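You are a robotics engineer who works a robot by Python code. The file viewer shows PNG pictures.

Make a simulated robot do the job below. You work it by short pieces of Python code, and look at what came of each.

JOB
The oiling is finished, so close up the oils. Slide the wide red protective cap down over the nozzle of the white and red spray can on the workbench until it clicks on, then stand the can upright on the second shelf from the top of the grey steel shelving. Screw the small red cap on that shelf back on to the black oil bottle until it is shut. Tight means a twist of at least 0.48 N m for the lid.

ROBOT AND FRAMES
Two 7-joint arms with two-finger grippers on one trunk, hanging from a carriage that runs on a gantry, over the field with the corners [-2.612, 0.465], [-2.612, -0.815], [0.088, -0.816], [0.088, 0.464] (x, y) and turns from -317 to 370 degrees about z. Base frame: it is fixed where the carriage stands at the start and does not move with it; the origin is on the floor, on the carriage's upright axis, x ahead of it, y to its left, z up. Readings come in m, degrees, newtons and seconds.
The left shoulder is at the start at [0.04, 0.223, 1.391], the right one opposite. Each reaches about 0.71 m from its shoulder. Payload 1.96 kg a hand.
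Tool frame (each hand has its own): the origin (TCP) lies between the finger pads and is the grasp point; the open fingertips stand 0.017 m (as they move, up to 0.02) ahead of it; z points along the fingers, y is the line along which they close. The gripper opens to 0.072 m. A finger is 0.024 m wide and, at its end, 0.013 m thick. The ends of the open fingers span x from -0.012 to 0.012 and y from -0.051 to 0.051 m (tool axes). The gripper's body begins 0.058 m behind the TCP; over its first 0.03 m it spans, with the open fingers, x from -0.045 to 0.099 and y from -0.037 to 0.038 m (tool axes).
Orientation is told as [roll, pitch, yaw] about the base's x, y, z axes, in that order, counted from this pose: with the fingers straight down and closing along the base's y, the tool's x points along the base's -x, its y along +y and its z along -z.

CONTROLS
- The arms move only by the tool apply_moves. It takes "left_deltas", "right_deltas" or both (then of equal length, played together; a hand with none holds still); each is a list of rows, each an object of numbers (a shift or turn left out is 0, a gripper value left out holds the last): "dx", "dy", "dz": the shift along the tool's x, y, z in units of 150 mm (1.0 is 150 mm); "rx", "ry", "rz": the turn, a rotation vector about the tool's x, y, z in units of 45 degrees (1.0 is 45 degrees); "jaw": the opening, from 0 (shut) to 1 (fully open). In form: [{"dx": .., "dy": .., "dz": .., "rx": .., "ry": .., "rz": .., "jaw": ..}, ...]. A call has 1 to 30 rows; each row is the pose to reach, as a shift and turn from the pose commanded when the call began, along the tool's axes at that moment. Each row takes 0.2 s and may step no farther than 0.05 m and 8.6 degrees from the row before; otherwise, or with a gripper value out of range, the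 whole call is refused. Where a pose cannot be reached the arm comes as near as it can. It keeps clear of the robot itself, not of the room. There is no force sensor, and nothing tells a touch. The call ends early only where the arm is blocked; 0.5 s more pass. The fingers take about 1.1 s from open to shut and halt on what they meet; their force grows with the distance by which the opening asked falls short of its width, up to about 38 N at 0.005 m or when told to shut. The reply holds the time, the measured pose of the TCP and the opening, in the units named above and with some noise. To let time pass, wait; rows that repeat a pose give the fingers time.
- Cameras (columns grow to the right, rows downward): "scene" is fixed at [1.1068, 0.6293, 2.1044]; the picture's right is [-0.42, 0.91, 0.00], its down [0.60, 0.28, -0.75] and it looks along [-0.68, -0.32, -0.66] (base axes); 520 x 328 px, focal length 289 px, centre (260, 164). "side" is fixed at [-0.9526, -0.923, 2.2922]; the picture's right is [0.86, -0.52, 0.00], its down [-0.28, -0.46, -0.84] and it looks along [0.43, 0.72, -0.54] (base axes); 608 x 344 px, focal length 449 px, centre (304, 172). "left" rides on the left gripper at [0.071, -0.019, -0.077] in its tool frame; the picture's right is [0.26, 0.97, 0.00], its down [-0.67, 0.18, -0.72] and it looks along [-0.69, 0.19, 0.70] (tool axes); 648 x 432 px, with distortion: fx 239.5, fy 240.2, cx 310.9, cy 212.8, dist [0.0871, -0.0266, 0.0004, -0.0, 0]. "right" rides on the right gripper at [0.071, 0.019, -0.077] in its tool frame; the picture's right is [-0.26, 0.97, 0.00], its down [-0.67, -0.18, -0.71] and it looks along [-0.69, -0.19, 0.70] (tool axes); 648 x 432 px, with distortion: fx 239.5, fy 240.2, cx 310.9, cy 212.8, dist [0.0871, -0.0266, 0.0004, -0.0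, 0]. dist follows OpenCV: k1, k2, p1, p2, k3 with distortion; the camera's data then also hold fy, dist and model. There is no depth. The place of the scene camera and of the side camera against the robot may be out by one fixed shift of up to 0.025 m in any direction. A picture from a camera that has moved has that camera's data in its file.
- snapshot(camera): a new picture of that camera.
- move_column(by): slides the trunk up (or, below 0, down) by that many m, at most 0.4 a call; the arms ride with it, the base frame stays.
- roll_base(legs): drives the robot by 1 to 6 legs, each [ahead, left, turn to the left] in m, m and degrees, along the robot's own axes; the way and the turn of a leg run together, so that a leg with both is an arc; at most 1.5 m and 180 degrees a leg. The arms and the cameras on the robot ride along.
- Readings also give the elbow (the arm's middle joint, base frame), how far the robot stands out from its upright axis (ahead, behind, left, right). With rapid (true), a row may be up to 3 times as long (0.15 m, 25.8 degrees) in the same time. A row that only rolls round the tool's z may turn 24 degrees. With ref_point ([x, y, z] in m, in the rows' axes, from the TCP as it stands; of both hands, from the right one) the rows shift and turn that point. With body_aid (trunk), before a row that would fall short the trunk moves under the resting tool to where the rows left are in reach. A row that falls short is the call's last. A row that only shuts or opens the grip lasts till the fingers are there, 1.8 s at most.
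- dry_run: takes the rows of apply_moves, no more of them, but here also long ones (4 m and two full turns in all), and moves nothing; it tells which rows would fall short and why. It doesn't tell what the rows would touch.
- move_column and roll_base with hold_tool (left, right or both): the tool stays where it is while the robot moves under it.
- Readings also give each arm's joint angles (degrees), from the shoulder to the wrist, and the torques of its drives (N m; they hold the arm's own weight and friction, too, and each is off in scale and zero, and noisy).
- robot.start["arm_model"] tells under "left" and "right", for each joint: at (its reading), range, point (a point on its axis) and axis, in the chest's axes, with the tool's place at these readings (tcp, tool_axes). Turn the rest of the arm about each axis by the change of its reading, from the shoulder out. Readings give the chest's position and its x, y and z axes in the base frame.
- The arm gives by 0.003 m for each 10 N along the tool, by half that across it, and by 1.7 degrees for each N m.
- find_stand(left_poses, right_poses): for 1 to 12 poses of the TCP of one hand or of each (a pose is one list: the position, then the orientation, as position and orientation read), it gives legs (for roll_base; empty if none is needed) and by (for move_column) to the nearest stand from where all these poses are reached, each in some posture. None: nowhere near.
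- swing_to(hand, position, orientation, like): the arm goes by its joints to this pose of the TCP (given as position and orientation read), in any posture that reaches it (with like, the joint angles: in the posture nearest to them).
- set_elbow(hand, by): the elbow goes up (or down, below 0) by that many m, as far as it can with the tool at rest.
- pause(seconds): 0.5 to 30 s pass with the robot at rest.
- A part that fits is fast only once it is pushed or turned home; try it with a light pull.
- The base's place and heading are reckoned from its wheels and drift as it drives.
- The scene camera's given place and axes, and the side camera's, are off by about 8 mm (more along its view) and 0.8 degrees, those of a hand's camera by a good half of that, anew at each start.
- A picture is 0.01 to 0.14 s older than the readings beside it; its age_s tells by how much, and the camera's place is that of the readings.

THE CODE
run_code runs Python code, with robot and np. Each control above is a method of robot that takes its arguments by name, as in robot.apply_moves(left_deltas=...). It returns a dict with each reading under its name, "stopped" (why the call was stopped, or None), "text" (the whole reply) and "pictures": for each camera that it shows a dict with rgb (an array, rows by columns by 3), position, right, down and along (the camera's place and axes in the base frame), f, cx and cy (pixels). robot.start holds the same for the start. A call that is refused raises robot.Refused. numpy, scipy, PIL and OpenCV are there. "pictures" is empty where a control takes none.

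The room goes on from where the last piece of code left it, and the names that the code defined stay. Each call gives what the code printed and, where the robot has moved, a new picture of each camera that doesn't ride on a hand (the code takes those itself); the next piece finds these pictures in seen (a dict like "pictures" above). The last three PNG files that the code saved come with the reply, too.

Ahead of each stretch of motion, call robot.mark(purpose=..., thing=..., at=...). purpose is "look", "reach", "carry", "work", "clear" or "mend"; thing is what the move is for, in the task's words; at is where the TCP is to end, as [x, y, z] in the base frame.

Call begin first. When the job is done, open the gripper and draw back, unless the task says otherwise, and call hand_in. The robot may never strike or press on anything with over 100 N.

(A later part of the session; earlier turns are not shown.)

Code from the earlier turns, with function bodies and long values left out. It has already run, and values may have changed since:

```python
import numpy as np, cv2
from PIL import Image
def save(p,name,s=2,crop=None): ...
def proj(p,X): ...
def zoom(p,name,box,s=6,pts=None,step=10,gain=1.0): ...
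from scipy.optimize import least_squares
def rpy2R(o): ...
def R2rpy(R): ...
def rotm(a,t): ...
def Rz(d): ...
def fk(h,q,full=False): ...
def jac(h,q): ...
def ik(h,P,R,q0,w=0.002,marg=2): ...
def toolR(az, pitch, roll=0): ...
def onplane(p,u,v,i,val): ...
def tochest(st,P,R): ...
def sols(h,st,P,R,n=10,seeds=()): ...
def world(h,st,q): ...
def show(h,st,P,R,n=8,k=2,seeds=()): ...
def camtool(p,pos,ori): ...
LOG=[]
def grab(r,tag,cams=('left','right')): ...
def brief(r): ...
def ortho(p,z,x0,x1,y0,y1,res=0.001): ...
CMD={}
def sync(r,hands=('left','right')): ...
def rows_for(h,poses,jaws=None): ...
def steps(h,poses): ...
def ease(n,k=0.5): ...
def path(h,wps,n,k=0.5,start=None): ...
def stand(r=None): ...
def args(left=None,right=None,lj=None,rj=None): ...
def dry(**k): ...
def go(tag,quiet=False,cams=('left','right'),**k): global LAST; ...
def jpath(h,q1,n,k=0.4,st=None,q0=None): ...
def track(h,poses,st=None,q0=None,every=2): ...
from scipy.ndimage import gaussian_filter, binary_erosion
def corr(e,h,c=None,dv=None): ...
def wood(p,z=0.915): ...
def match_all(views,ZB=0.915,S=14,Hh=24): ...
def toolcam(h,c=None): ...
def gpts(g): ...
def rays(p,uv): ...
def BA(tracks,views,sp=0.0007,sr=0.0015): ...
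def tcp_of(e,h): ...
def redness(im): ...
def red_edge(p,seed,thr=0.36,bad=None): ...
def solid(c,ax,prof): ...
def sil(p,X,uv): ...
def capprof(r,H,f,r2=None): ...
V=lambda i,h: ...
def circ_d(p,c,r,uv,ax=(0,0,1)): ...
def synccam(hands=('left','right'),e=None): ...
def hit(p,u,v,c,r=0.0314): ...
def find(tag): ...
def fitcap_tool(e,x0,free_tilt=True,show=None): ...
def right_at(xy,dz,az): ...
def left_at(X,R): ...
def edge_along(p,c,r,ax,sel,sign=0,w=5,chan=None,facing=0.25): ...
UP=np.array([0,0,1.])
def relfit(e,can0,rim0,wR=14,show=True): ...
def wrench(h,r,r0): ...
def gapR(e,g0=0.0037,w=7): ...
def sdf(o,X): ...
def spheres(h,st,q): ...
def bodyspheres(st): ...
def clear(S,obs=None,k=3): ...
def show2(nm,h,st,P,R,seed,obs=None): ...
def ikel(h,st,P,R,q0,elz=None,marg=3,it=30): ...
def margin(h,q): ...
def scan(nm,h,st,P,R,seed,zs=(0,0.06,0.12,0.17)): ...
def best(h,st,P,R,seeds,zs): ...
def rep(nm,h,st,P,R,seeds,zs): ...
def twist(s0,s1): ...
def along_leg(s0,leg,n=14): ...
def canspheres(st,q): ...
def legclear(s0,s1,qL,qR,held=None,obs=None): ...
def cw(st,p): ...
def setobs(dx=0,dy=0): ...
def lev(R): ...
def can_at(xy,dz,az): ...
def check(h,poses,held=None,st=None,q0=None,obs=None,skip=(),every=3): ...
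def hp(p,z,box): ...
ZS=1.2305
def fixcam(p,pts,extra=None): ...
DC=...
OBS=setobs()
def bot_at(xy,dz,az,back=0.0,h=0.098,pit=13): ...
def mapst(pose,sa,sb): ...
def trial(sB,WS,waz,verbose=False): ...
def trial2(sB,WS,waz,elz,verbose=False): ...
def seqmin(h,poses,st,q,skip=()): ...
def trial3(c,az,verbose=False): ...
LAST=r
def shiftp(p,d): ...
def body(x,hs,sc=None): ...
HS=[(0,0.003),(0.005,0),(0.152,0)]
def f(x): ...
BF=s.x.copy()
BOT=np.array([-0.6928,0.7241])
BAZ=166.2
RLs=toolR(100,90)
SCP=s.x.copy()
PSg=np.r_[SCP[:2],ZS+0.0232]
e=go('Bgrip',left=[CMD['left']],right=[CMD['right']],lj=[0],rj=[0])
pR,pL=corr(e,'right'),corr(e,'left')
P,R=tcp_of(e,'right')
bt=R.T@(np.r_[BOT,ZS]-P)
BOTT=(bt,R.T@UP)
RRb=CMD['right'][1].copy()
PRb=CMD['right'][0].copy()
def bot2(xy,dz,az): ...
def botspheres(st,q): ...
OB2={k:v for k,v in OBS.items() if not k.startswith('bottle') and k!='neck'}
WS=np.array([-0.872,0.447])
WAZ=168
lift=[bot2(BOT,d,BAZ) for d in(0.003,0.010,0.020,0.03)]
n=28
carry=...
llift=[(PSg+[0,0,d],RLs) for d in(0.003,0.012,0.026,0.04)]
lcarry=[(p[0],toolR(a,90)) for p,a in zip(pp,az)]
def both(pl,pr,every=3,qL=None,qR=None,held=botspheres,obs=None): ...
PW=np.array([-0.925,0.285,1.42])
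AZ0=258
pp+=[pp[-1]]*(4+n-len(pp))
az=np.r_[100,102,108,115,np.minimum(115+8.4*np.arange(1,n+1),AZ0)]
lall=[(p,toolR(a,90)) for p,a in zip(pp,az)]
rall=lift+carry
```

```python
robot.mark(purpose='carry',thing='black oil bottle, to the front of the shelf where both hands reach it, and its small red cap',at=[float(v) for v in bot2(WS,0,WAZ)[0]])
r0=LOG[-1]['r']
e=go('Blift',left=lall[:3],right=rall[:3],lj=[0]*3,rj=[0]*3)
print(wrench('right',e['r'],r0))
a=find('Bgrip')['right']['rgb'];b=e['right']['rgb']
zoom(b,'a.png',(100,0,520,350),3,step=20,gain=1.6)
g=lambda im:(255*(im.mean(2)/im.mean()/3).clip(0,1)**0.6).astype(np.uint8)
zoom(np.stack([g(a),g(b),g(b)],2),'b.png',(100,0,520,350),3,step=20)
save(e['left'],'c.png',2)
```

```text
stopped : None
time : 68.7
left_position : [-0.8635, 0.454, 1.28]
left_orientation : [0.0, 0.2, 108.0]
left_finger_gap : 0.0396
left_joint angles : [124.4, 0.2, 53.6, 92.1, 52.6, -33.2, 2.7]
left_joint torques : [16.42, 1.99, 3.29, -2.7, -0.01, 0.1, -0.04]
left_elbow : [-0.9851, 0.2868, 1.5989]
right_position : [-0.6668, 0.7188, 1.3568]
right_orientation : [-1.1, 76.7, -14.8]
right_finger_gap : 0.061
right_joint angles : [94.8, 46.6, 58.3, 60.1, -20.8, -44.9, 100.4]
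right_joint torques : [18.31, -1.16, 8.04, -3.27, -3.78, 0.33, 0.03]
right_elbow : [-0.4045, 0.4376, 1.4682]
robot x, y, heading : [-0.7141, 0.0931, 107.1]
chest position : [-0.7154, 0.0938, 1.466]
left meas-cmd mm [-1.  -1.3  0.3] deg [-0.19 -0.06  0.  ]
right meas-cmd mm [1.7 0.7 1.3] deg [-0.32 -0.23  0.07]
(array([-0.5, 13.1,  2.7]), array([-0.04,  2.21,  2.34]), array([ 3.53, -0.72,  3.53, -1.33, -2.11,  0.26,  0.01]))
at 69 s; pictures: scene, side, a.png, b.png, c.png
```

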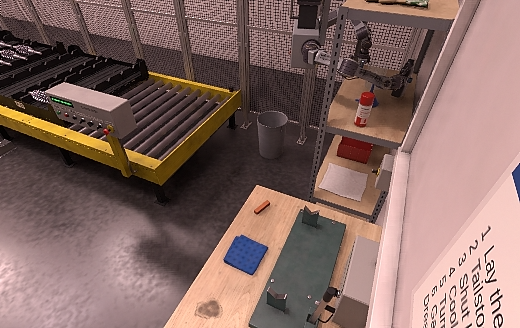

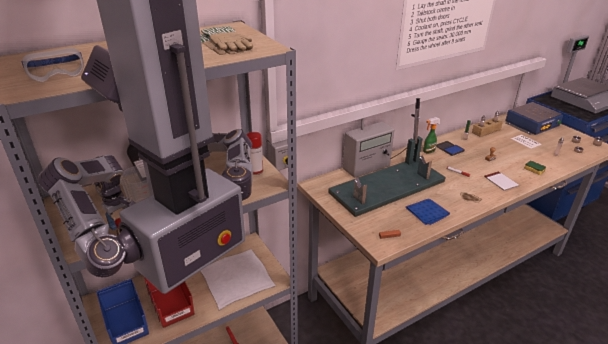

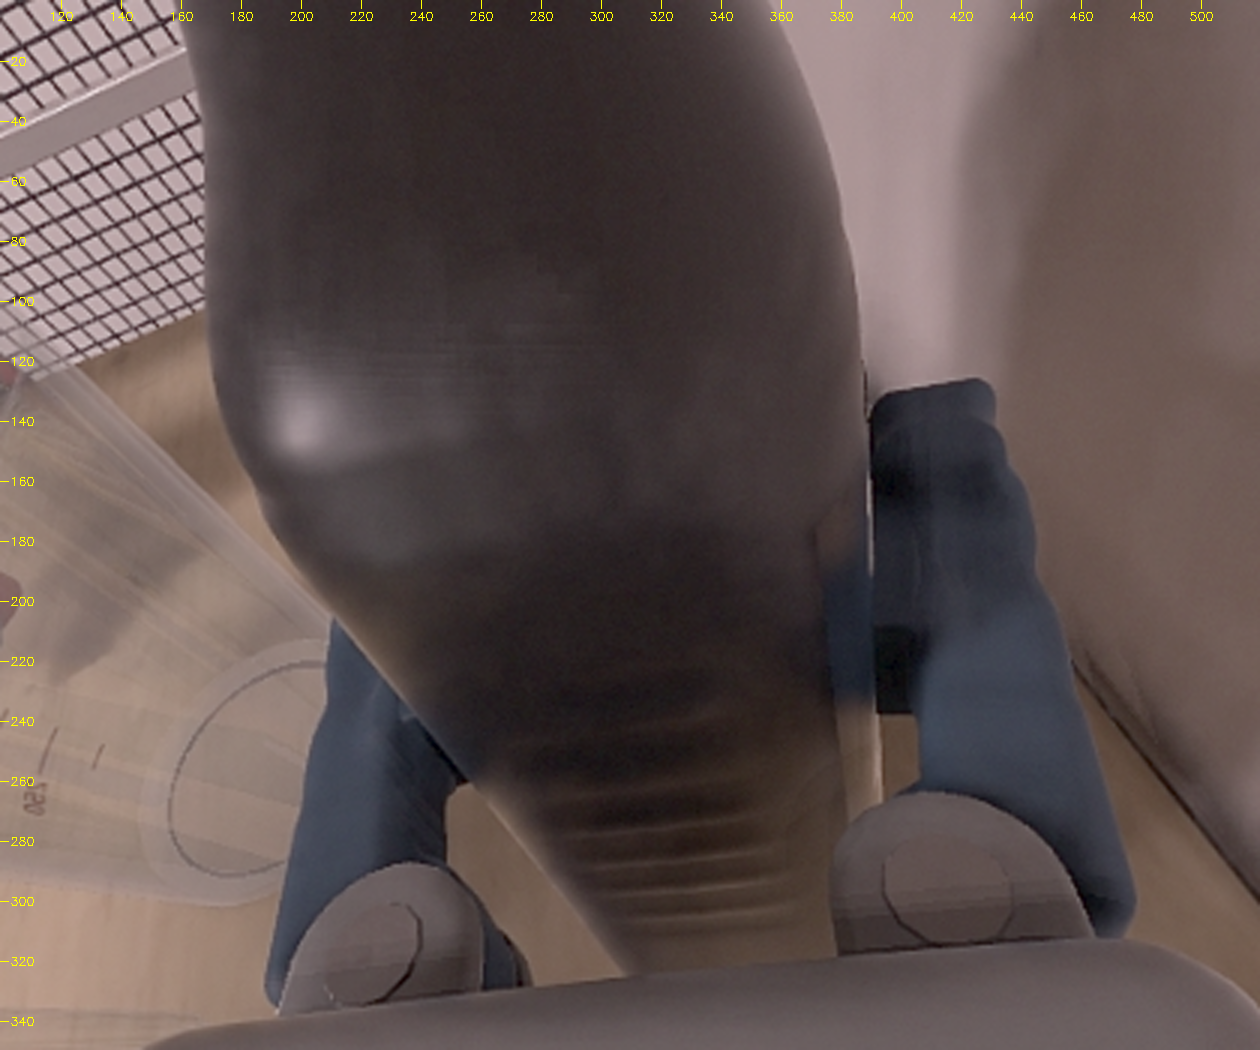

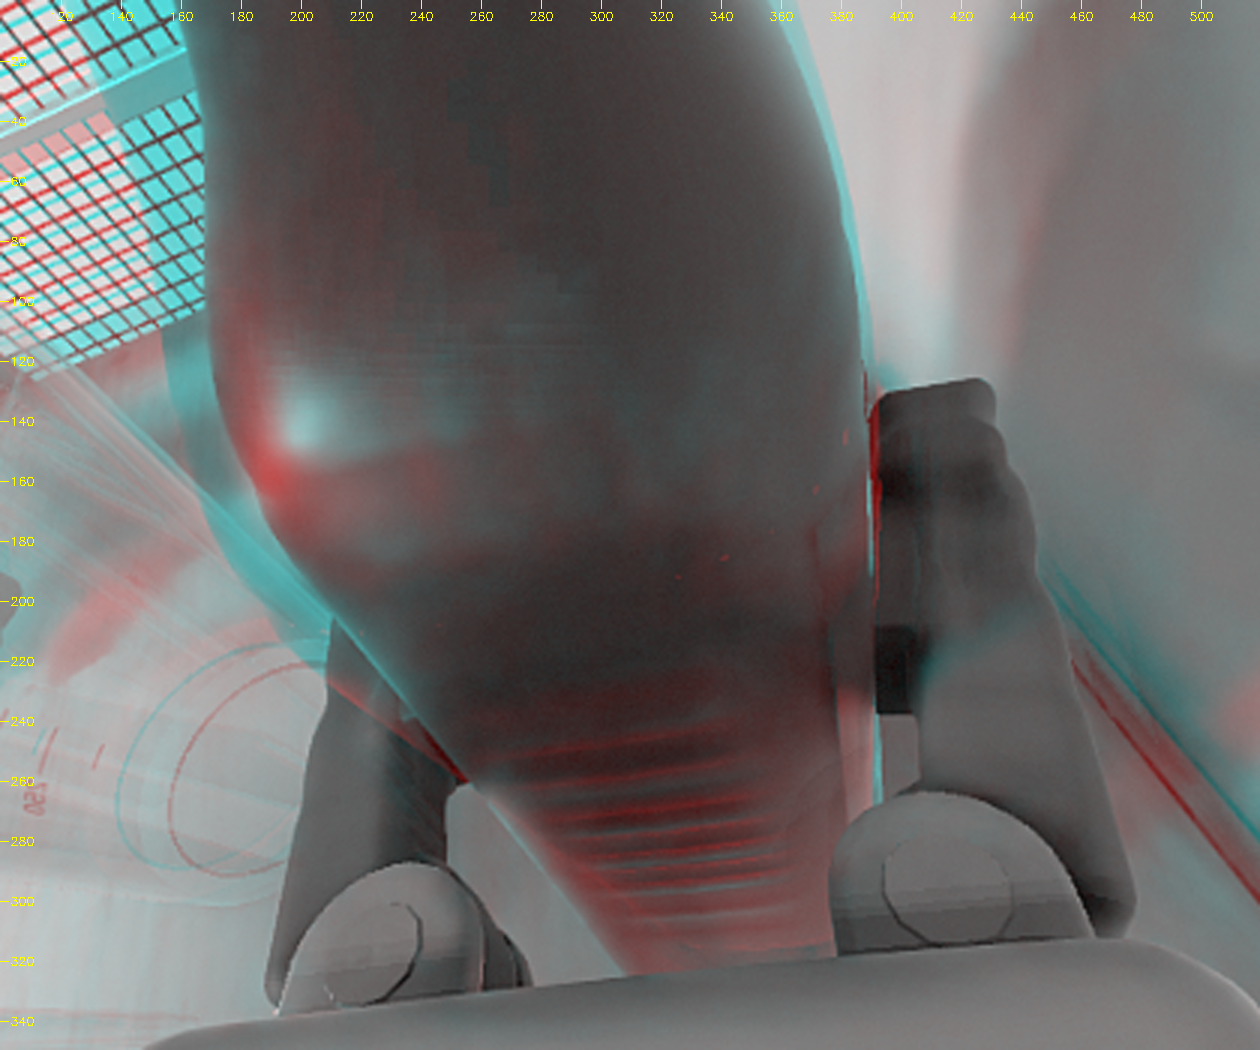

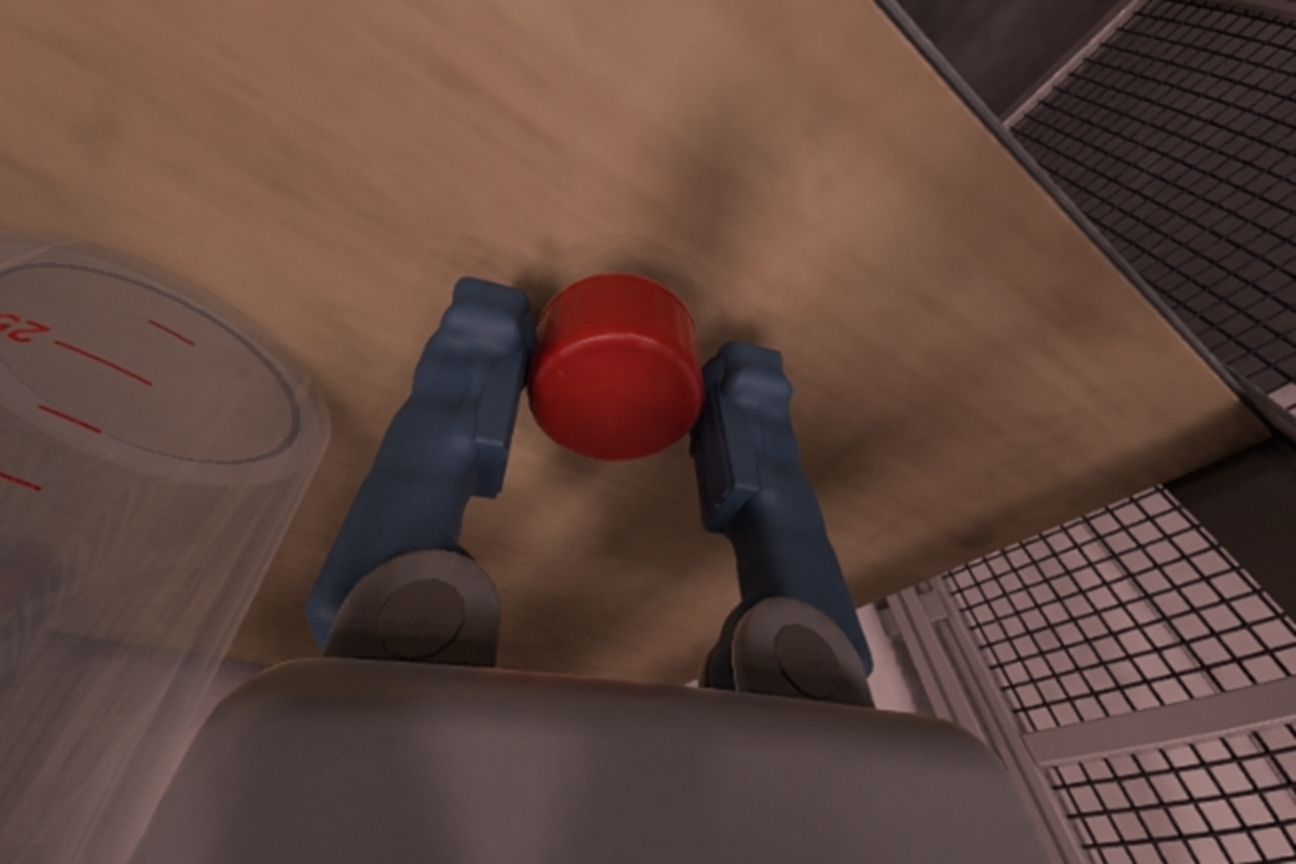

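```python
def fz_m(h,r,r0):
    q=np.array(r[h+'_joint angles']);J=jac(h,q);R=fk(h,q)[1];dt=np.array(r[h+'_joint torques'])-np.array(r0[h+'_joint torques'])
    A=np.stack([J.T@np.r_[0,0,1,0,0,0],J.T@np.r_[0,0,0,R[:,1]]],1);sig=np.array([.6,.6,.3,.3,.12,.1,.05])
    x=np.linalg.lstsq(A/sig[:,None],dt/sig,rcond=None)[0];return x.round(2),(dt-A@x).round(2),A.T.round(2)
print(fz_m('right',e['r'],r0))
Sn=seen['scene'];Dn=seen['side']
zoom(Sn,'a.png',(380,45,430,105),18,gain=2.0,step=5);zoom(Dn,'b.png',(110,120,180,200),12,gain=2.0,step=5)
zoom(e['left'],'c.png',(0,200,200,400),5,gain=2.0,step=20)
```

```text
(array([7.1 , 0.97]), array([-0.82, -0.79, -0.17, -0.88, -0.13, -0.13,  0.01]), array([[ 0.54, -0.  ,  0.39, -0.07, -0.18,  0.03, -0.  ],
       [ 0.51,  0.08,  0.96,  0.08, -0.7 ,  0.18, -0.  ]]))
at 69 s; pictures: a.png, b.png, c.png
```

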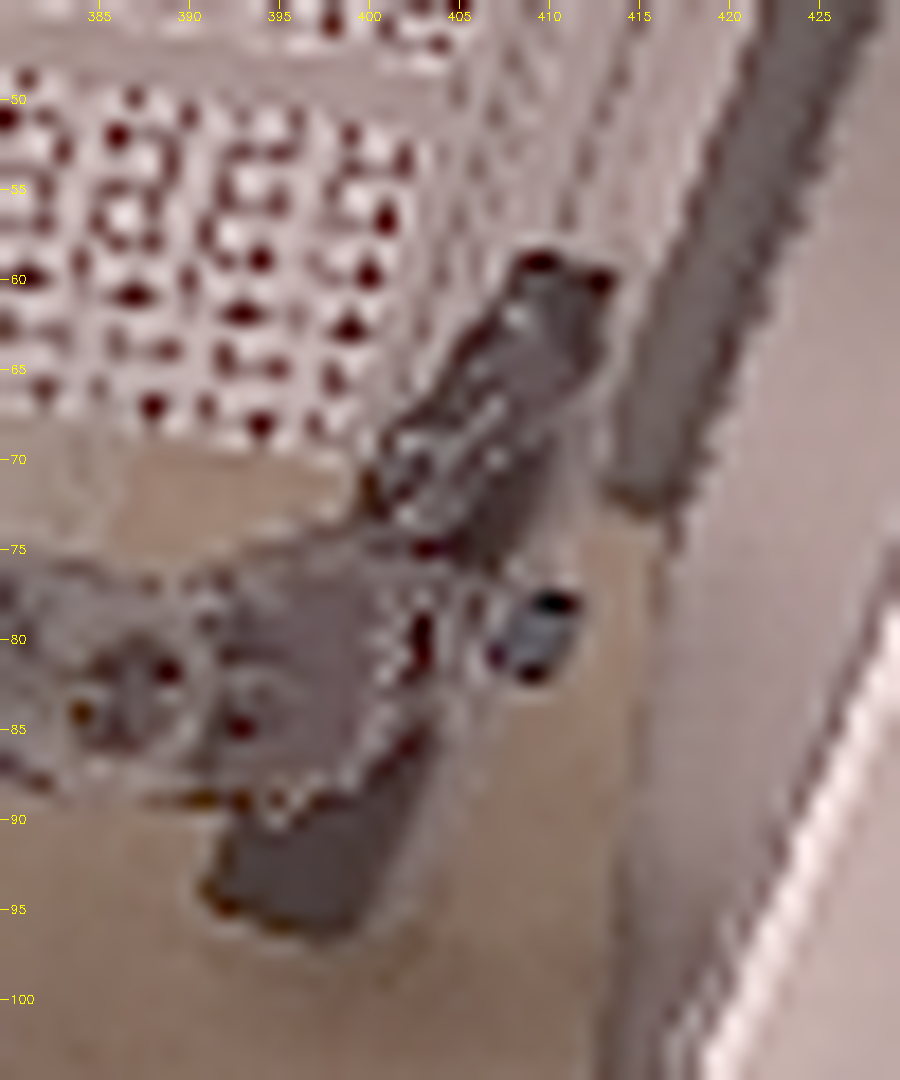

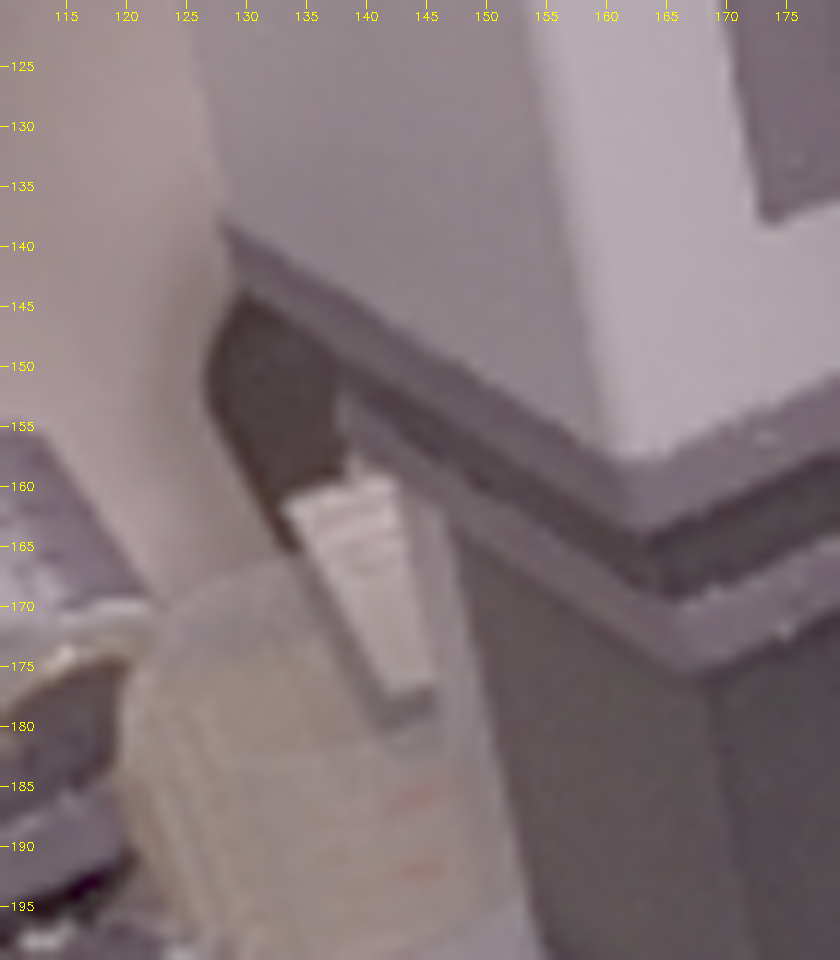

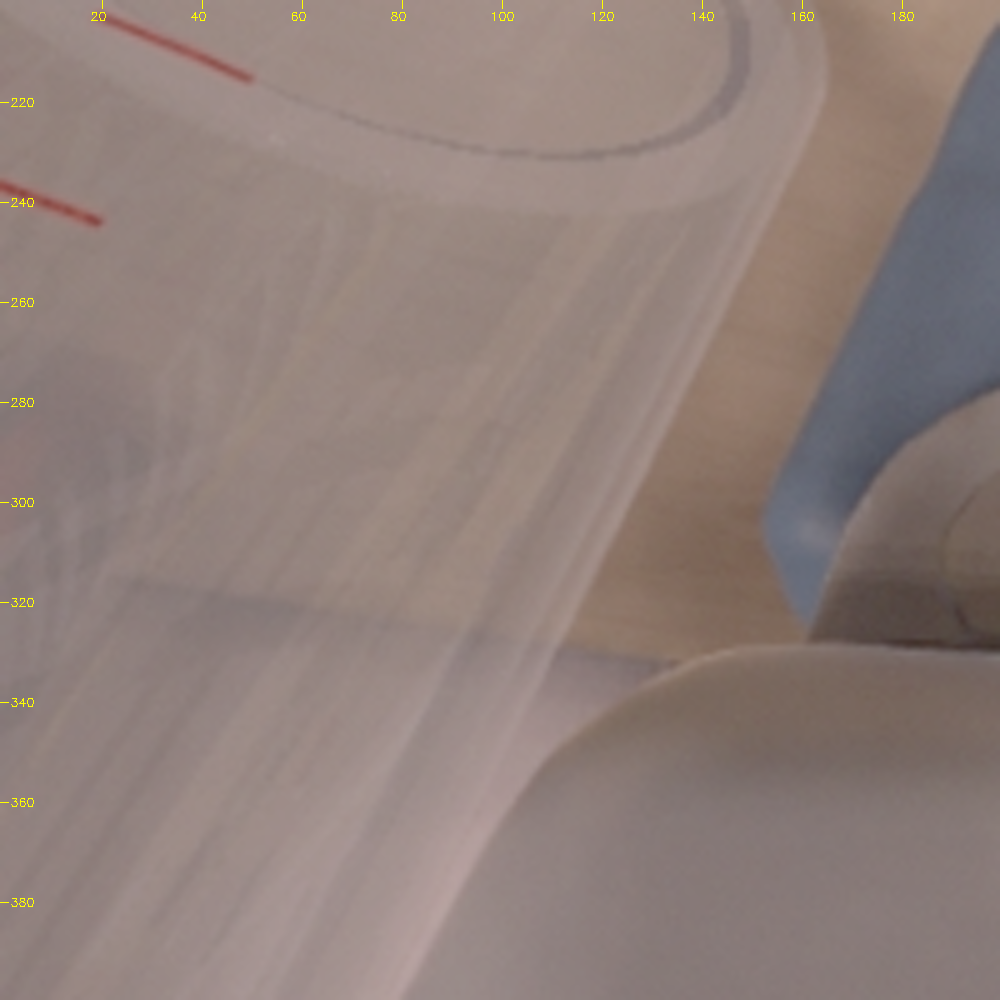

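```python
TC=toolcam('right')
def dark_edges(im,rows,lo,hi,sign):
    g=gaussian_filter(np.log(im.astype(float).mean(2)+3),0.8);out=[]
    for v in rows:
        a,b=int(lo(v)),int(hi(v));d=np.gradient(g[v])[a:b]*sign;j=d.argmax();out.append((a+j,v))
    return np.array(out,float)
imG=find('Bgrip')['right']['rgb'];imL=e['right']['rgb']
eG=np.r_[dark_edges(imG,[205,215,225],lambda v:180+(v-205)*1.2-12,lambda v:180+(v-205)*1.2+12,-1),dark_edges(imG,[268,276,284,292,300],lambda v:266+(v-268)*1.3-10,lambda v:266+(v-268)*1.3+10,-1)]
eL=np.r_[dark_edges(imL,[180,188,196],lambda v:193+(v-180)*.75-10,lambda v:193+(v-180)*.75+10,-1),dark_edges(imL,[268,280,292,304,316],lambda v:266+(v-268)*.78-10,lambda v:266+(v-268)*.78+10,-1)]
print(eG.tolist(),eL.tolist())
def botpts(th,zc=-0.013,dy=0,d=np.zeros(3)):
    X=body(np.r_[0,0,0,BF[3],0.0277,BF[5]],[(0,.003),(.005,0),(.152,0)])-[0,0,ZS]
    a=BOTT[1];u=np.cross(a,[0,1,0]);u/=np.linalg.norm(u);v=np.cross(a,u)
    X=BOTT[0]+np.outer(X[:,0],u)+np.outer(X[:,1],v)+np.outer(X[:,2],a)+[0,dy,0]+d
    c=np.array([0,0,zc]);return (X-c)@rotm([0,-1,0],np.radians(th)).T+c
def f(x): return np.r_[sil(TC,botpts(0,x[1],x[2],np.array([0,0,x[3]])),eG),sil(TC,botpts(x[0],x[1],x[2],np.array([0,0,x[3]])),eL),(x[1]+.013)/.004,x[2]/.001,x[3]/.002]
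s=least_squares(f,[12,-.013,0,0],x_scale=[1,.001,.001,.001]);print(s.x.round(4),s.fun.round(1))
P,R=tcp_of(e,'right');W_=botpts(s.x[0],s.x[1])@R.T+P;print('lowest point above shelf',W_[:,2].min()-ZS)
# side camera: label's left edge
Pg,Rg=tcp_of(find('Bgrip'),'right')
lb=np.array([-0.7419,0.7111+0.0013+0.002,1.2594]);lt=onplane(DC,132.8,162.3,1,0.7111)+[0,0.0033,0];print('label top',lt)
for th in(9,11,13,15,17):
    X=(np.array([lt,lb])-Pg)@Rg;c=np.array([0,0,-.013]);X=((X-c)@rotm([0,-1,0],np.radians(th)).T+c)@R.T+P
    print(th,proj(DC,X).round(1).tolist(),'low',round((botpts(th)@R.T+P)[:,2].min()-ZS,4))
zoom(Dn,'b.png',(125,150,155,188),26,gain=1.6,step=5)
zoom(find('carry')['left'],'a.png',(0,0,260,300),4,gain=1.8,step=20)
```

```text
[[190.0, 205.0], [196.0, 215.0], [207.0, 225.0], [268.0, 268.0], [278.0, 276.0], [287.0, 284.0], [301.0, 292.0], [312.0, 300.0]] [[192.0, 180.0], [198.0, 188.0], [205.0, 196.0], [266.0, 268.0], [275.0, 280.0], [289.0, 292.0], [294.0, 304.0], [302.0, 316.0]]
[ 1.08548e+01 -1.47000e-02 -1.50000e-03  3.00000e-04] [-4.   0.4  2.   0.2  0.6  1.5 -0.6 -0.9  0.   0.7  0.5 -0.   0.6 -2.6
  1.   2.2 -0.4 -1.5  0.1]
lowest point above shelf 0.005596007950343207
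label top [-0.743   0.7143  1.342 ]
9 [[132.4, 160.1], [140.3, 176.8]] low 0.0082
11 [[132.7, 160.8], [141.2, 177.2]] low 0.0057
13 [[133.0, 161.4], [142.2, 177.5]] low 0.0034
15 [[133.3, 162.0], [143.1, 177.8]] low 0.0013
17 [[133.6, 162.6], [144.1, 178.1]] low -0.0006
at 69 s; pictures: b.png, a.png
```

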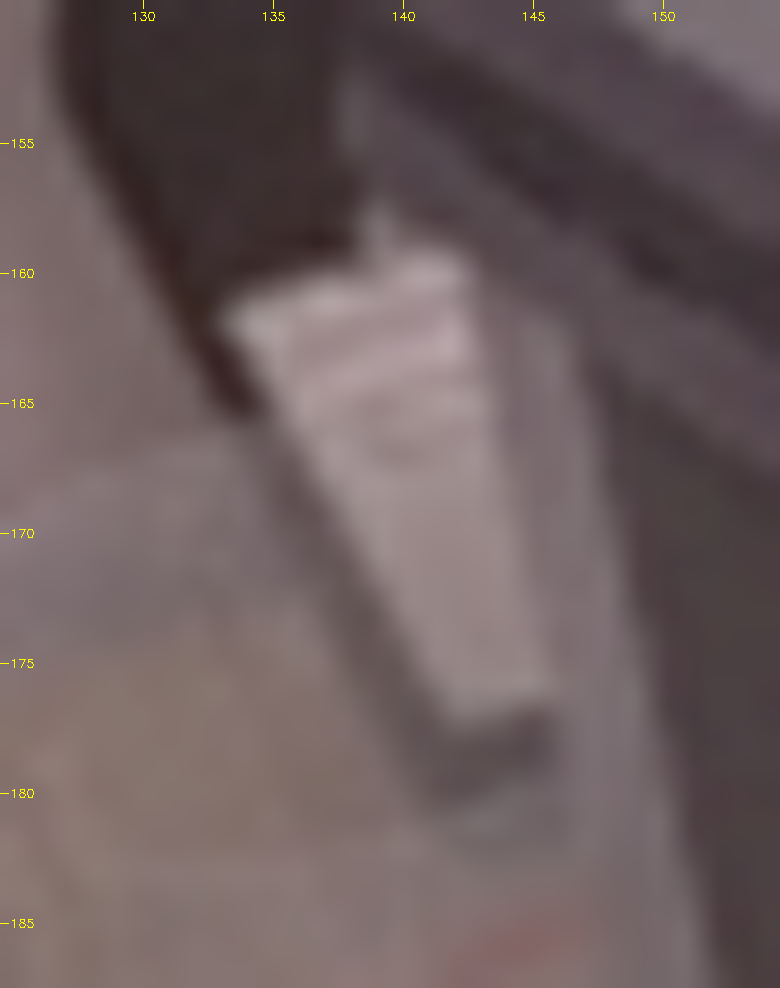

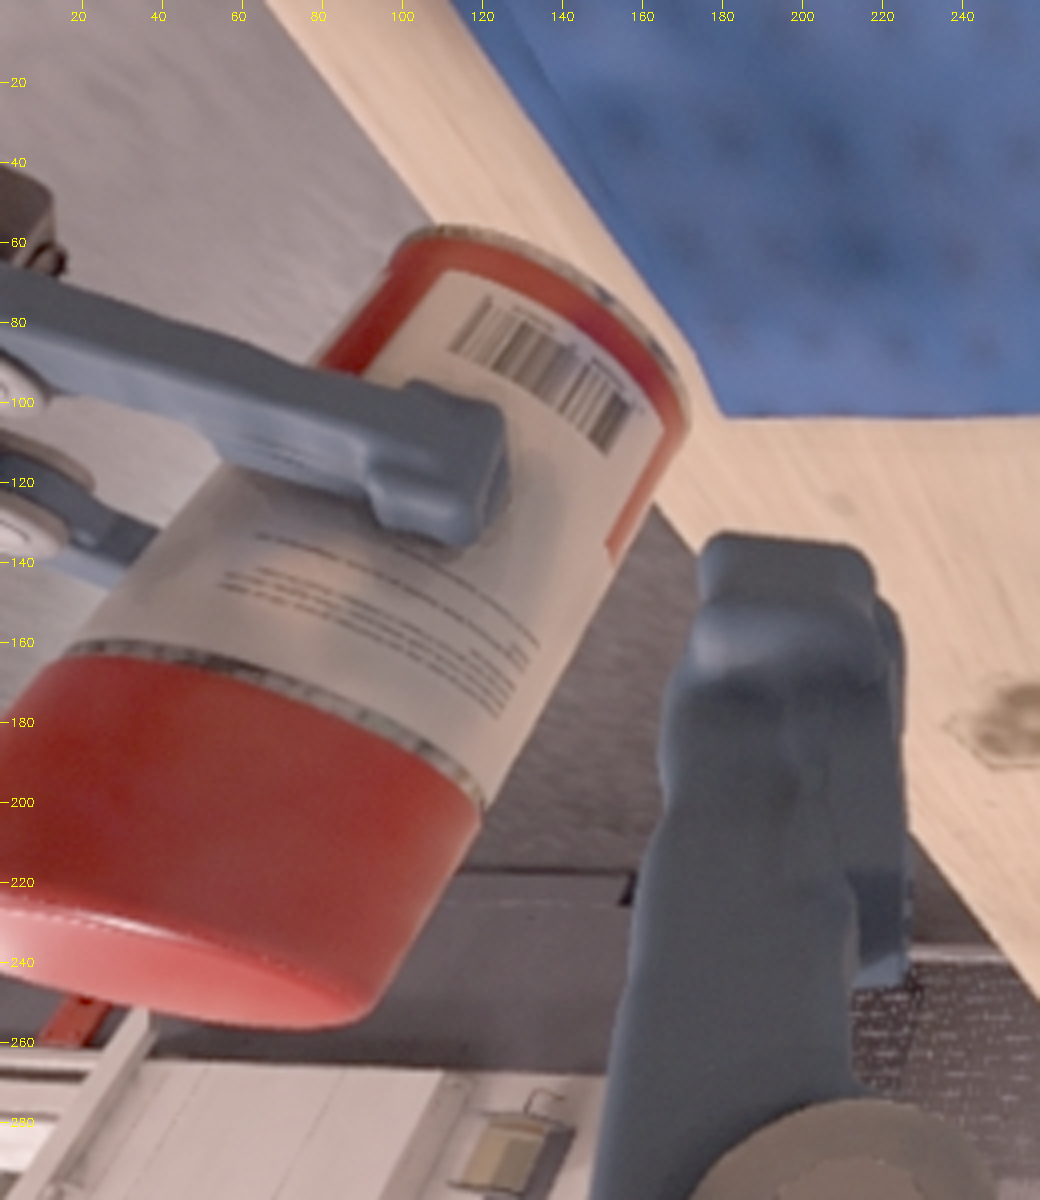

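```python
e=grab(LAST,'Bstill',('left','right','side','scene'))
zoom(e['right'],'a.png',(0,0,648,432),2,step=50,gain=1.4)
zoom(e['side'],'b.png',(0,0,608,344),2,step=50,gain=1.3)
zoom(e['left'],'c.png',(0,0,648,432),2,step=50,gain=1.3)
brief(LAST)
for t in ['Bat','Bgrip','Blift']:
    r=find(t)['r'];print(t,r['right_position'],r['right_orientation'],r['right_finger_gap'],r['right_joint torques'])
print(wrench('right',find('Blift')['r'],find('Bgrip')['r']))
print(OBS)
print(BF)
```

```text
stopped : None
time : 68.7
left_position : [-0.8635, 0.454, 1.28]
left_orientation : [0.0, 0.2, 108.0]
left_finger_gap : 0.0396
left_joint angles : [124.4, 0.2, 53.6, 92.1, 52.6, -33.2, 2.7]
left_joint torques : [16.42, 1.99, 3.29, -2.7, -0.01, 0.1, -0.04]
left_elbow : [-0.9851, 0.2868, 1.5989]
right_position : [-0.6668, 0.7188, 1.3568]
right_orientation : [-1.1, 76.7, -14.8]
right_finger_gap : 0.061
right_joint angles : [94.8, 46.6, 58.3, 60.1, -20.8, -44.9, 100.4]
right_joint torques : [18.31, -1.16, 8.04, -3.27, -3.78, 0.33, 0.03]
right_elbow : [-0.4045, 0.4376, 1.4682]
robot x, y, heading : [-0.7141, 0.0931, 107.1]
chest position : [-0.7154, 0.0938, 1.466]
Bat [-0.6672, 0.7187, 1.3359] [-0.9, 76.9, -14.2] 0.0717 [14.64, 0.02, 4.6, -1.81, -1.72, 0.14, 0.0]
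Bgrip [-0.6672, 0.7187, 1.3359] [-0.7, 77.0, -14.3] 0.0611 [14.78, -0.44, 4.51, -1.94, -1.67, 0.07, 0.02]
Blift [-0.6668, 0.7188, 1.3568] [-1.1, 76.7, -14.8] 0.061 [18.31, -1.16, 8.04, -3.27, -3.78, 0.33, 0.03]
(array([-0.5, 13.1,  2.7]), array([-0.04,  2.21,  2.34]), array([ 3.53, -0.72,  3.53, -1.33, -2.11,  0.26,  0.01]))
{'shelf': ('box', array([-1.095 ,  0.372 ,  1.1855]), array([-0.195 ,  0.815 ,  1.2305])), 'topbeam': ('box', [-1.095, 0.372, 1.753], [-0.195, 0.815, 1.8]), 'upFR': ('box', array([-0.24,  0.37,  0.  ]), array([-0.19,  0.41,  1.8 ])), 'upBR': ('box', array([-0.24 ,  0.775,  0.   ]), array([-0.19 ,  0.815,  1.8  ])), 'upFL': ('box', array([-1.1 ,  0.37,  0.  ]), array([-1.055,  0.41 ,  1.8  ])), 'wall': ('box', array([-3.   ,  0.825,  0.   ]), array([3., 1., 3.])), 'jug': ('cyl', [-0.757, 0.566], 0.058, 1.2305, 1.405), 'jughandle': ('cyl', array([-0.68 ,  0.545]), 0.02, 1.2305, 1.39), 'funnel': ('cyl', array([-0.53676302,  0.57202845]), 0.057, 1.2305, 1.2554999999999998), 'funnel2': ('cyl', array([-0.53676302,  0.57202845]), 0.04, 1.2305, 1.3005), 'spout': ('cyl', array([-0.53676302,  0.57202845]), 0.007, 1.2305, 1.36), 'can': ('cyl', array([-0.282,  0.57 ]), 0.032, 1.2305, 1.4055), 'bottle': ('cyl', array([-0.6928,  0.7241]), 0.028, 1.2305, 1.4204999999999999), 'neck': ('cyl', array([-0.6928,  0.7241]), 0.018, 1.2305, 1.4425), 'bottleR': ('cyl', array([-0.66366597,  0.716944  ]), 0.029, 1.2305, 1.4004999999999999), 'bottleL': ('cyl', array([-0.72193403,  0.731256  ]), 0.029, 1.2305, 1.4004999999999999)}
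[-6.92769396e-01  7.23949635e-01 -1.41097268e+01  5.64148536e-02
  2.85439100e-02  4.30499698e+00 -1.97162012e-04  1.14750961e-03]
at 69 s; pictures: a.png, b.png, c.png
```

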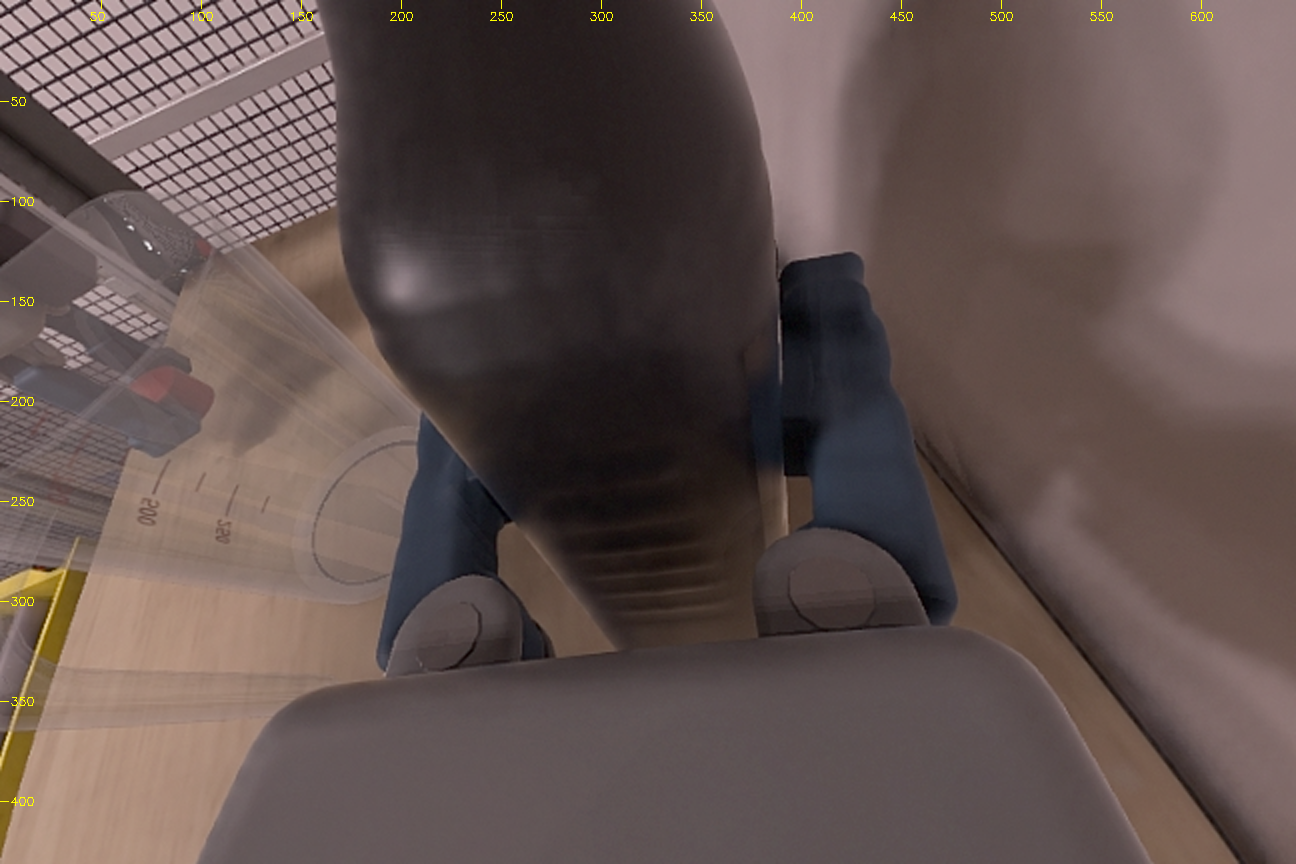

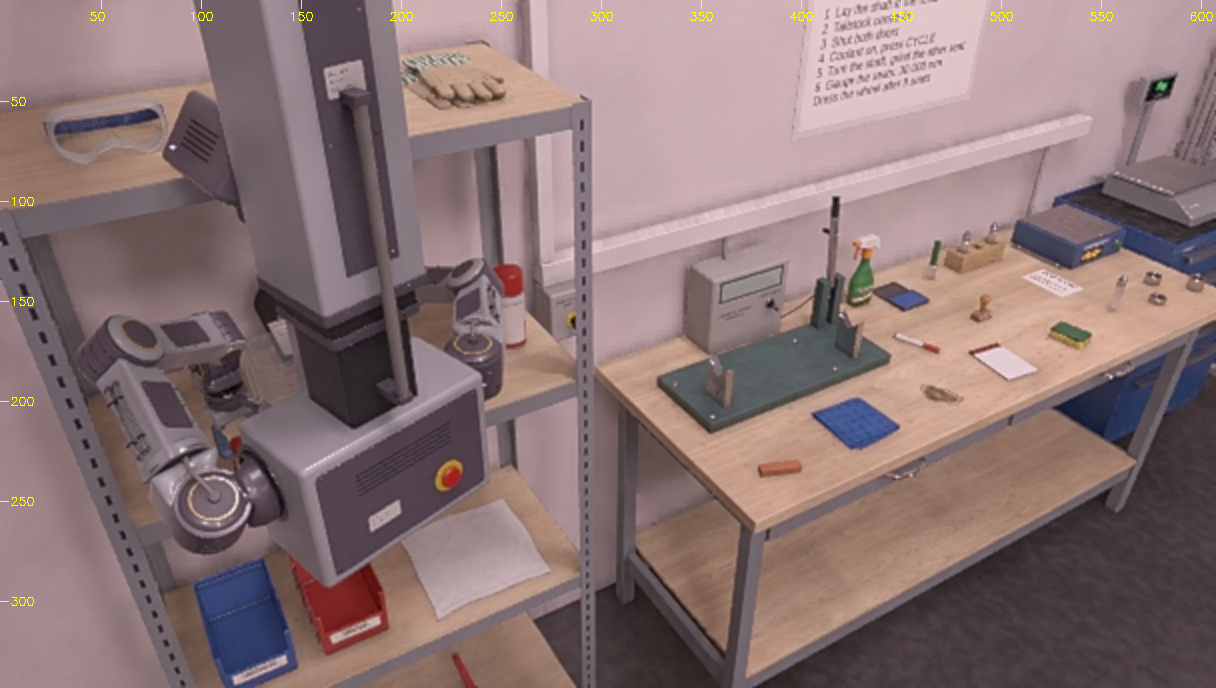

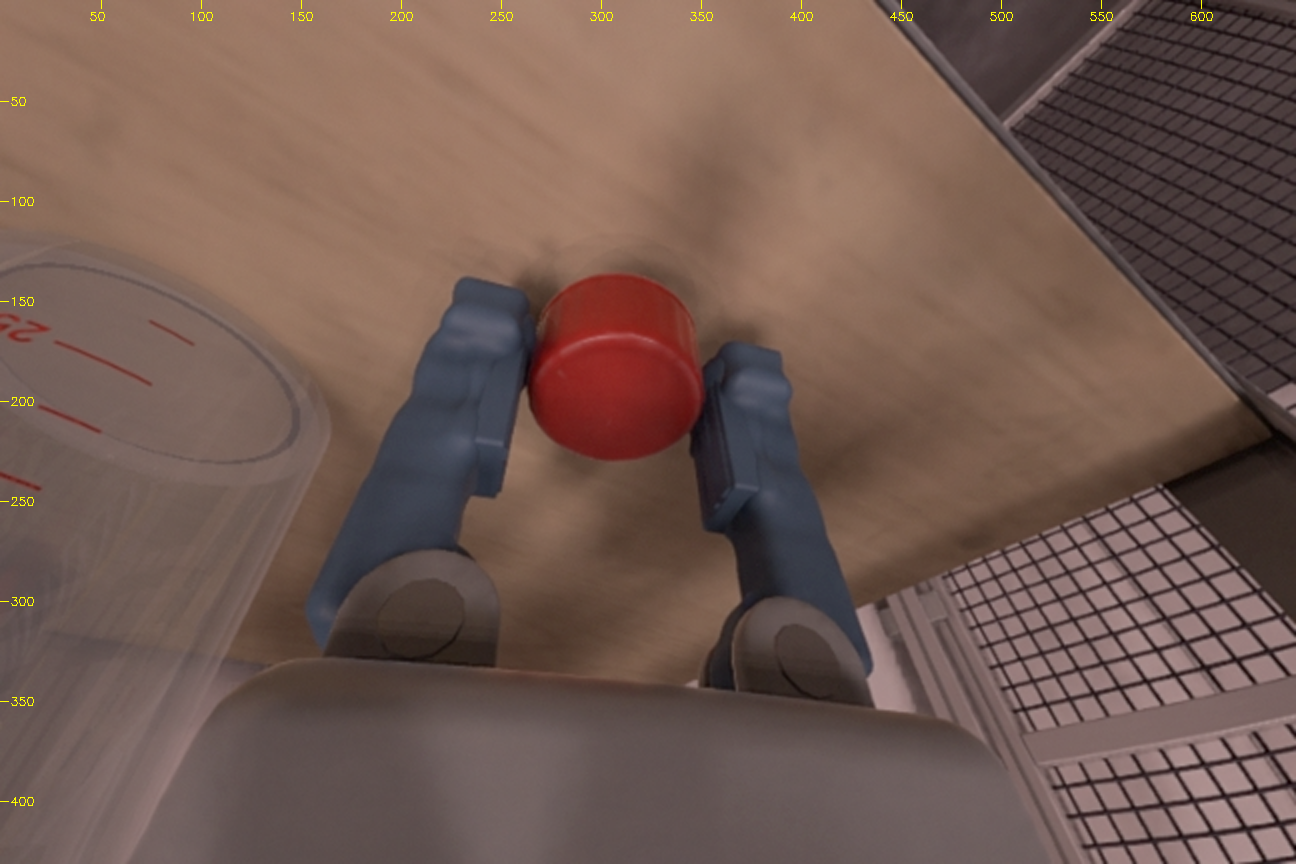

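```python
for t in ['B','Bpre','Bat','Bgrip','Blift']:
    r=find(t)['r'];print(t,r['time'],r['right_joint angles'],r['right_joint torques'],r['chest position'])
q=np.array(LAST['right_joint angles']);J=jac('right',q);print(J.round(3))
P,R=fk('right',q)
d=R[:,2]*[1,1,0];d/=np.linalg.norm(d)
for off in (-0.014,0.0,0.02):
    F=np.array([0,0,1.]);M=np.cross(d*off,F);print(off,(J.T@np.r_[F,M]).round(3))
print('all right logs')
for e_ in LOG:
    r=e_['r']
    if 'right_joint angles' in r: print(e_['tag'],r['right_finger_gap'],r['right_joint angles'],r['right_joint torques'])
a=find('Bat')['right']['rgb'];b=find('Bgrip')['right']['rgb'];c=find('Blift')['right']['rgb']
def g(im): return (255*(im/255.)**(1/1.6)).astype(np.uint8)
Image.fromarray(cv2.resize(np.hstack([g(x)[:360,140:500] for x in(a,b,c)]),None,fx=1.6,fy=1.6,interpolation=cv2.INTER_CUBIC)).save('a.png')
zoom(find('Bpre')['right'],'b.png',(0,0,648,432),2,step=50,gain=1.5)
zoom(find('B')['right'],'c.png',(0,0,648,432),2,step=50,gain=1.5)
```

```text
B 61.4 [126.0, 61.6, 47.6, 87.6, -3.7, -31.0, 102.0] [11.81, -4.8, 5.77, -2.03, -1.91, 0.2, -0.02] [-0.7149, 0.0941, 1.4664]
Bpre 64.0 [94.3, 54.2, 56.4, 63.5, -24.0, -48.7, 98.6] [13.23, -1.31, 4.87, -1.48, -1.72, 0.15, 0.01] [-0.7154, 0.0943, 1.466]
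Bat 66.0 [90.6, 45.4, 59.7, 57.5, -23.1, -45.3, 99.7] [14.64, 0.02, 4.6, -1.81, -1.72, 0.14, 0.0] [-0.7154, 0.0943, 1.466]
Bgrip 67.4 [90.7, 45.5, 59.6, 57.8, -23.0, -45.0, 99.7] [14.78, -0.44, 4.51, -1.94, -1.67, 0.07, 0.02] [-0.7154, 0.0943, 1.466]
Blift 68.7 [94.8, 46.6, 58.3, 60.1, -20.8, -44.9, 100.4] [18.31, -1.16, 8.04, -3.27, -3.78, 0.33, 0.03] [-0.7154, 0.0938, 1.466]
[[ 0.111 -0.006  0.081 -0.188  0.007  0.15  -0.   ]
 [ 0.    -0.532  0.107  0.34  -0.055 -0.081  0.   ]
 [ 0.543 -0.001  0.39  -0.073 -0.184  0.03  -0.   ]
 [ 0.     0.084  0.685  0.309 -0.265  0.035  0.496]
 [-1.     0.    -0.727  0.361  0.921 -0.286  0.837]
 [ 0.    -0.996  0.058  0.88  -0.285 -0.958 -0.232]]
-0.014 [ 0.536 -0.002  0.377 -0.075 -0.174  0.027 -0.   ]
0.0 [ 0.543 -0.001  0.39  -0.073 -0.184  0.03  -0.   ]
0.02 [ 0.553  0.001  0.41  -0.072 -0.198  0.033 -0.   ]
all right logs
start 0.072 [161.1, -6.8, 74.3, 87.3, 61.8, -71.4, 13.3] [5.83, 6.9, 1.26, -6.74, 0.03, -0.04, 0.05]
base1 0.072 [161.2, -6.9, 74.2, 87.2, 61.8, -71.5, 13.2] [6.44, 6.95, 1.12, -6.66, 0.1, -0.09, 0.04]
col1 0.072 [160.9, -6.7, 74.4, 87.5, 61.6, -71.1, 13.6] [5.62, 7.42, 1.33, -6.42, 0.07, 0.03, 0.06]
mid 0.072 [105.9, 41.8, 84.1, 116.5, 30.6, 5.8, 68.3] [10.81, -0.2, 5.69, -1.39, -1.91, 0.24, -0.01]
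pre 0.072 [69.6, 29.5, 82.1, 96.6, -27.5, 44.5, 68.3] [12.33, -1.2, 5.58, 2.37, -1.81, -0.2, 0.0]
at 0.072 [70.4, -3.9, 87.9, 29.3, -11.4, 14.1, 82.8] [16.58, -3.13, 2.87, 1.76, -2.09, -0.26, 0.02]
gripcap 0.072 [70.2, 17.8, 86.0, 71.0, -15.7, 33.9, 77.8] [15.12, -0.64, 5.24, 2.34, -2.07, -0.13, 0.0]
liftcap 0.072 [70.4, 18.0, 86.2, 71.3, -15.4, 34.0, 77.8] [14.75, -1.37, 5.37, 2.15, -1.94, -0.13, 0.02]
base2 0.072 [70.4, 18.0, 86.2, 71.3, -15.4, 34.0, 77.8] [14.84, -1.03, 5.23, 2.11, -1.95, -0.18, 0.04]
atcan 0.072 [70.7, 2.3, 87.2, 41.9, -11.7, 18.6, 81.8] [16.0, -2.27, 3.72, 1.27, -2.04, -0.05, 0.03]
gripcan 0.0668 [70.7, 2.3, 87.1, 41.9, -11.7, 18.6, 81.8] [15.84, -1.91, 3.71, 1.6, -1.85, -0.06, 0.04]
under 0.0668 [71.7, 16.5, 81.2, 78.2, -12.2, 12.6, 76.9] [15.49, -1.37, 6.77, 2.83, -2.68, -0.22, 0.05]
over 0.0668 [71.7, 16.5, 81.3, 78.2, -12.1, 12.6, 77.0] [15.07, -2.01, 6.81, 2.28, -2.91, -0.25, 0.01]
press1 0.0668 [71.7, 16.7, 81.2, 78.5, -12.2, 12.8, 77.0] [15.26, -1.55, 7.06, 2.13, -3.19, -0.22, -0.07]
pull1 0.0668 [71.8, 16.7, 81.5, 78.4, -12.1, 12.5, 77.2] [12.87, -2.63, 4.86, 2.76, -1.6, -0.27, -0.09]
release 0.0668 [71.7, 16.5, 81.2, 78.2, -12.1, 12.6, 77.0] [15.17, -1.84, 6.75, 2.8, -2.84, -0.18, 0.01]
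carry 0.0668 [76.3, 54.8, 83.1, 132.4, -11.9, 37.3, 73.3] [10.24, 0.31, 6.12, 3.45, -2.7, -0.38, 0.01]
leg1 0.0665 [76.5, 54.9, 83.6, 132.5, -11.1, 37.4, 73.9] [10.64, -0.26, 6.39, 3.06, -2.57, -0.31, 0.03]
A 0.0665 [76.5, 54.9, 83.6, 132.5, -11.1, 37.4, 73.9] [10.92, 0.47, 6.43, 3.33, -2.52, -0.35, 0.05]
A1 0.0665 [74.4, 72.8, 81.1, 131.2, -28.9, 55.6, 68.1] [10.14, 1.75, 6.48, 3.05, -2.08, -0.44, 0.02]
A2 0.0665 [73.7, 55.9, 90.1, 76.9, -9.3, 48.4, 90.3] [14.72, 1.58, 6.28, 0.37, -2.37, 0.05, 0.04]
candown 0.0665 [71.9, 50.2, 88.3, 66.0, -12.1, 44.5, 91.6] [11.41, 1.49, 4.06, -0.4, -1.06, 0.04, 0.07]
canrel 0.0717 [73.1, 66.7, 91.2, 102.6, -12.3, 56.2, 84.7] [11.22, 2.44, 6.04, 1.32, -1.67, -0.09, 0.02]
between 0.0717 [126.1, 61.6, 47.6, 87.7, -3.7, -30.9, 101.9] [10.97, -5.57, 6.07, -2.5, -1.89, 0.13, 0.05]
B 0.0717 [126.0, 61.6, 47.6, 87.6, -3.7, -31.0, 102.0] [11.81, -4.8, 5.77, -2.03, -1.91, 0.2, -0.02]
Bpre 0.0717 [94.3, 54.2, 56.4, 63.5, -24.0, -48.7, 98.6] [13.23, -1.31, 4.87, -1.48, -1.72, 0.15, 0.01]
Bat 0.0717 [90.6, 45.4, 59.7, 57.5, -23.1, -45.3, 99.7] [14.64, 0.02, 4.6, -1.81, -1.72, 0.14, 0.0]
Bgrip 0.0611 [90.7, 45.5, 59.6, 57.8, -23.0, -45.0, 99.7] [14.78, -0.44, 4.51, -1.94, -1.67, 0.07, 0.02]
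Blift 0.061 [94.8, 46.6, 58.3, 60.1, -20.8, -44.9, 100.4] [18.31, -1.16, 8.04, -3.27, -3.78, 0.33, 0.03]
Bstill 0.061 [94.8, 46.6, 58.3, 60.1, -20.8, -44.9, 100.4] [18.31, -1.16, 8.04, -3.27, -3.78, 0.33, 0.03]
at 69 s; pictures: a.png, b.png, c.png
```

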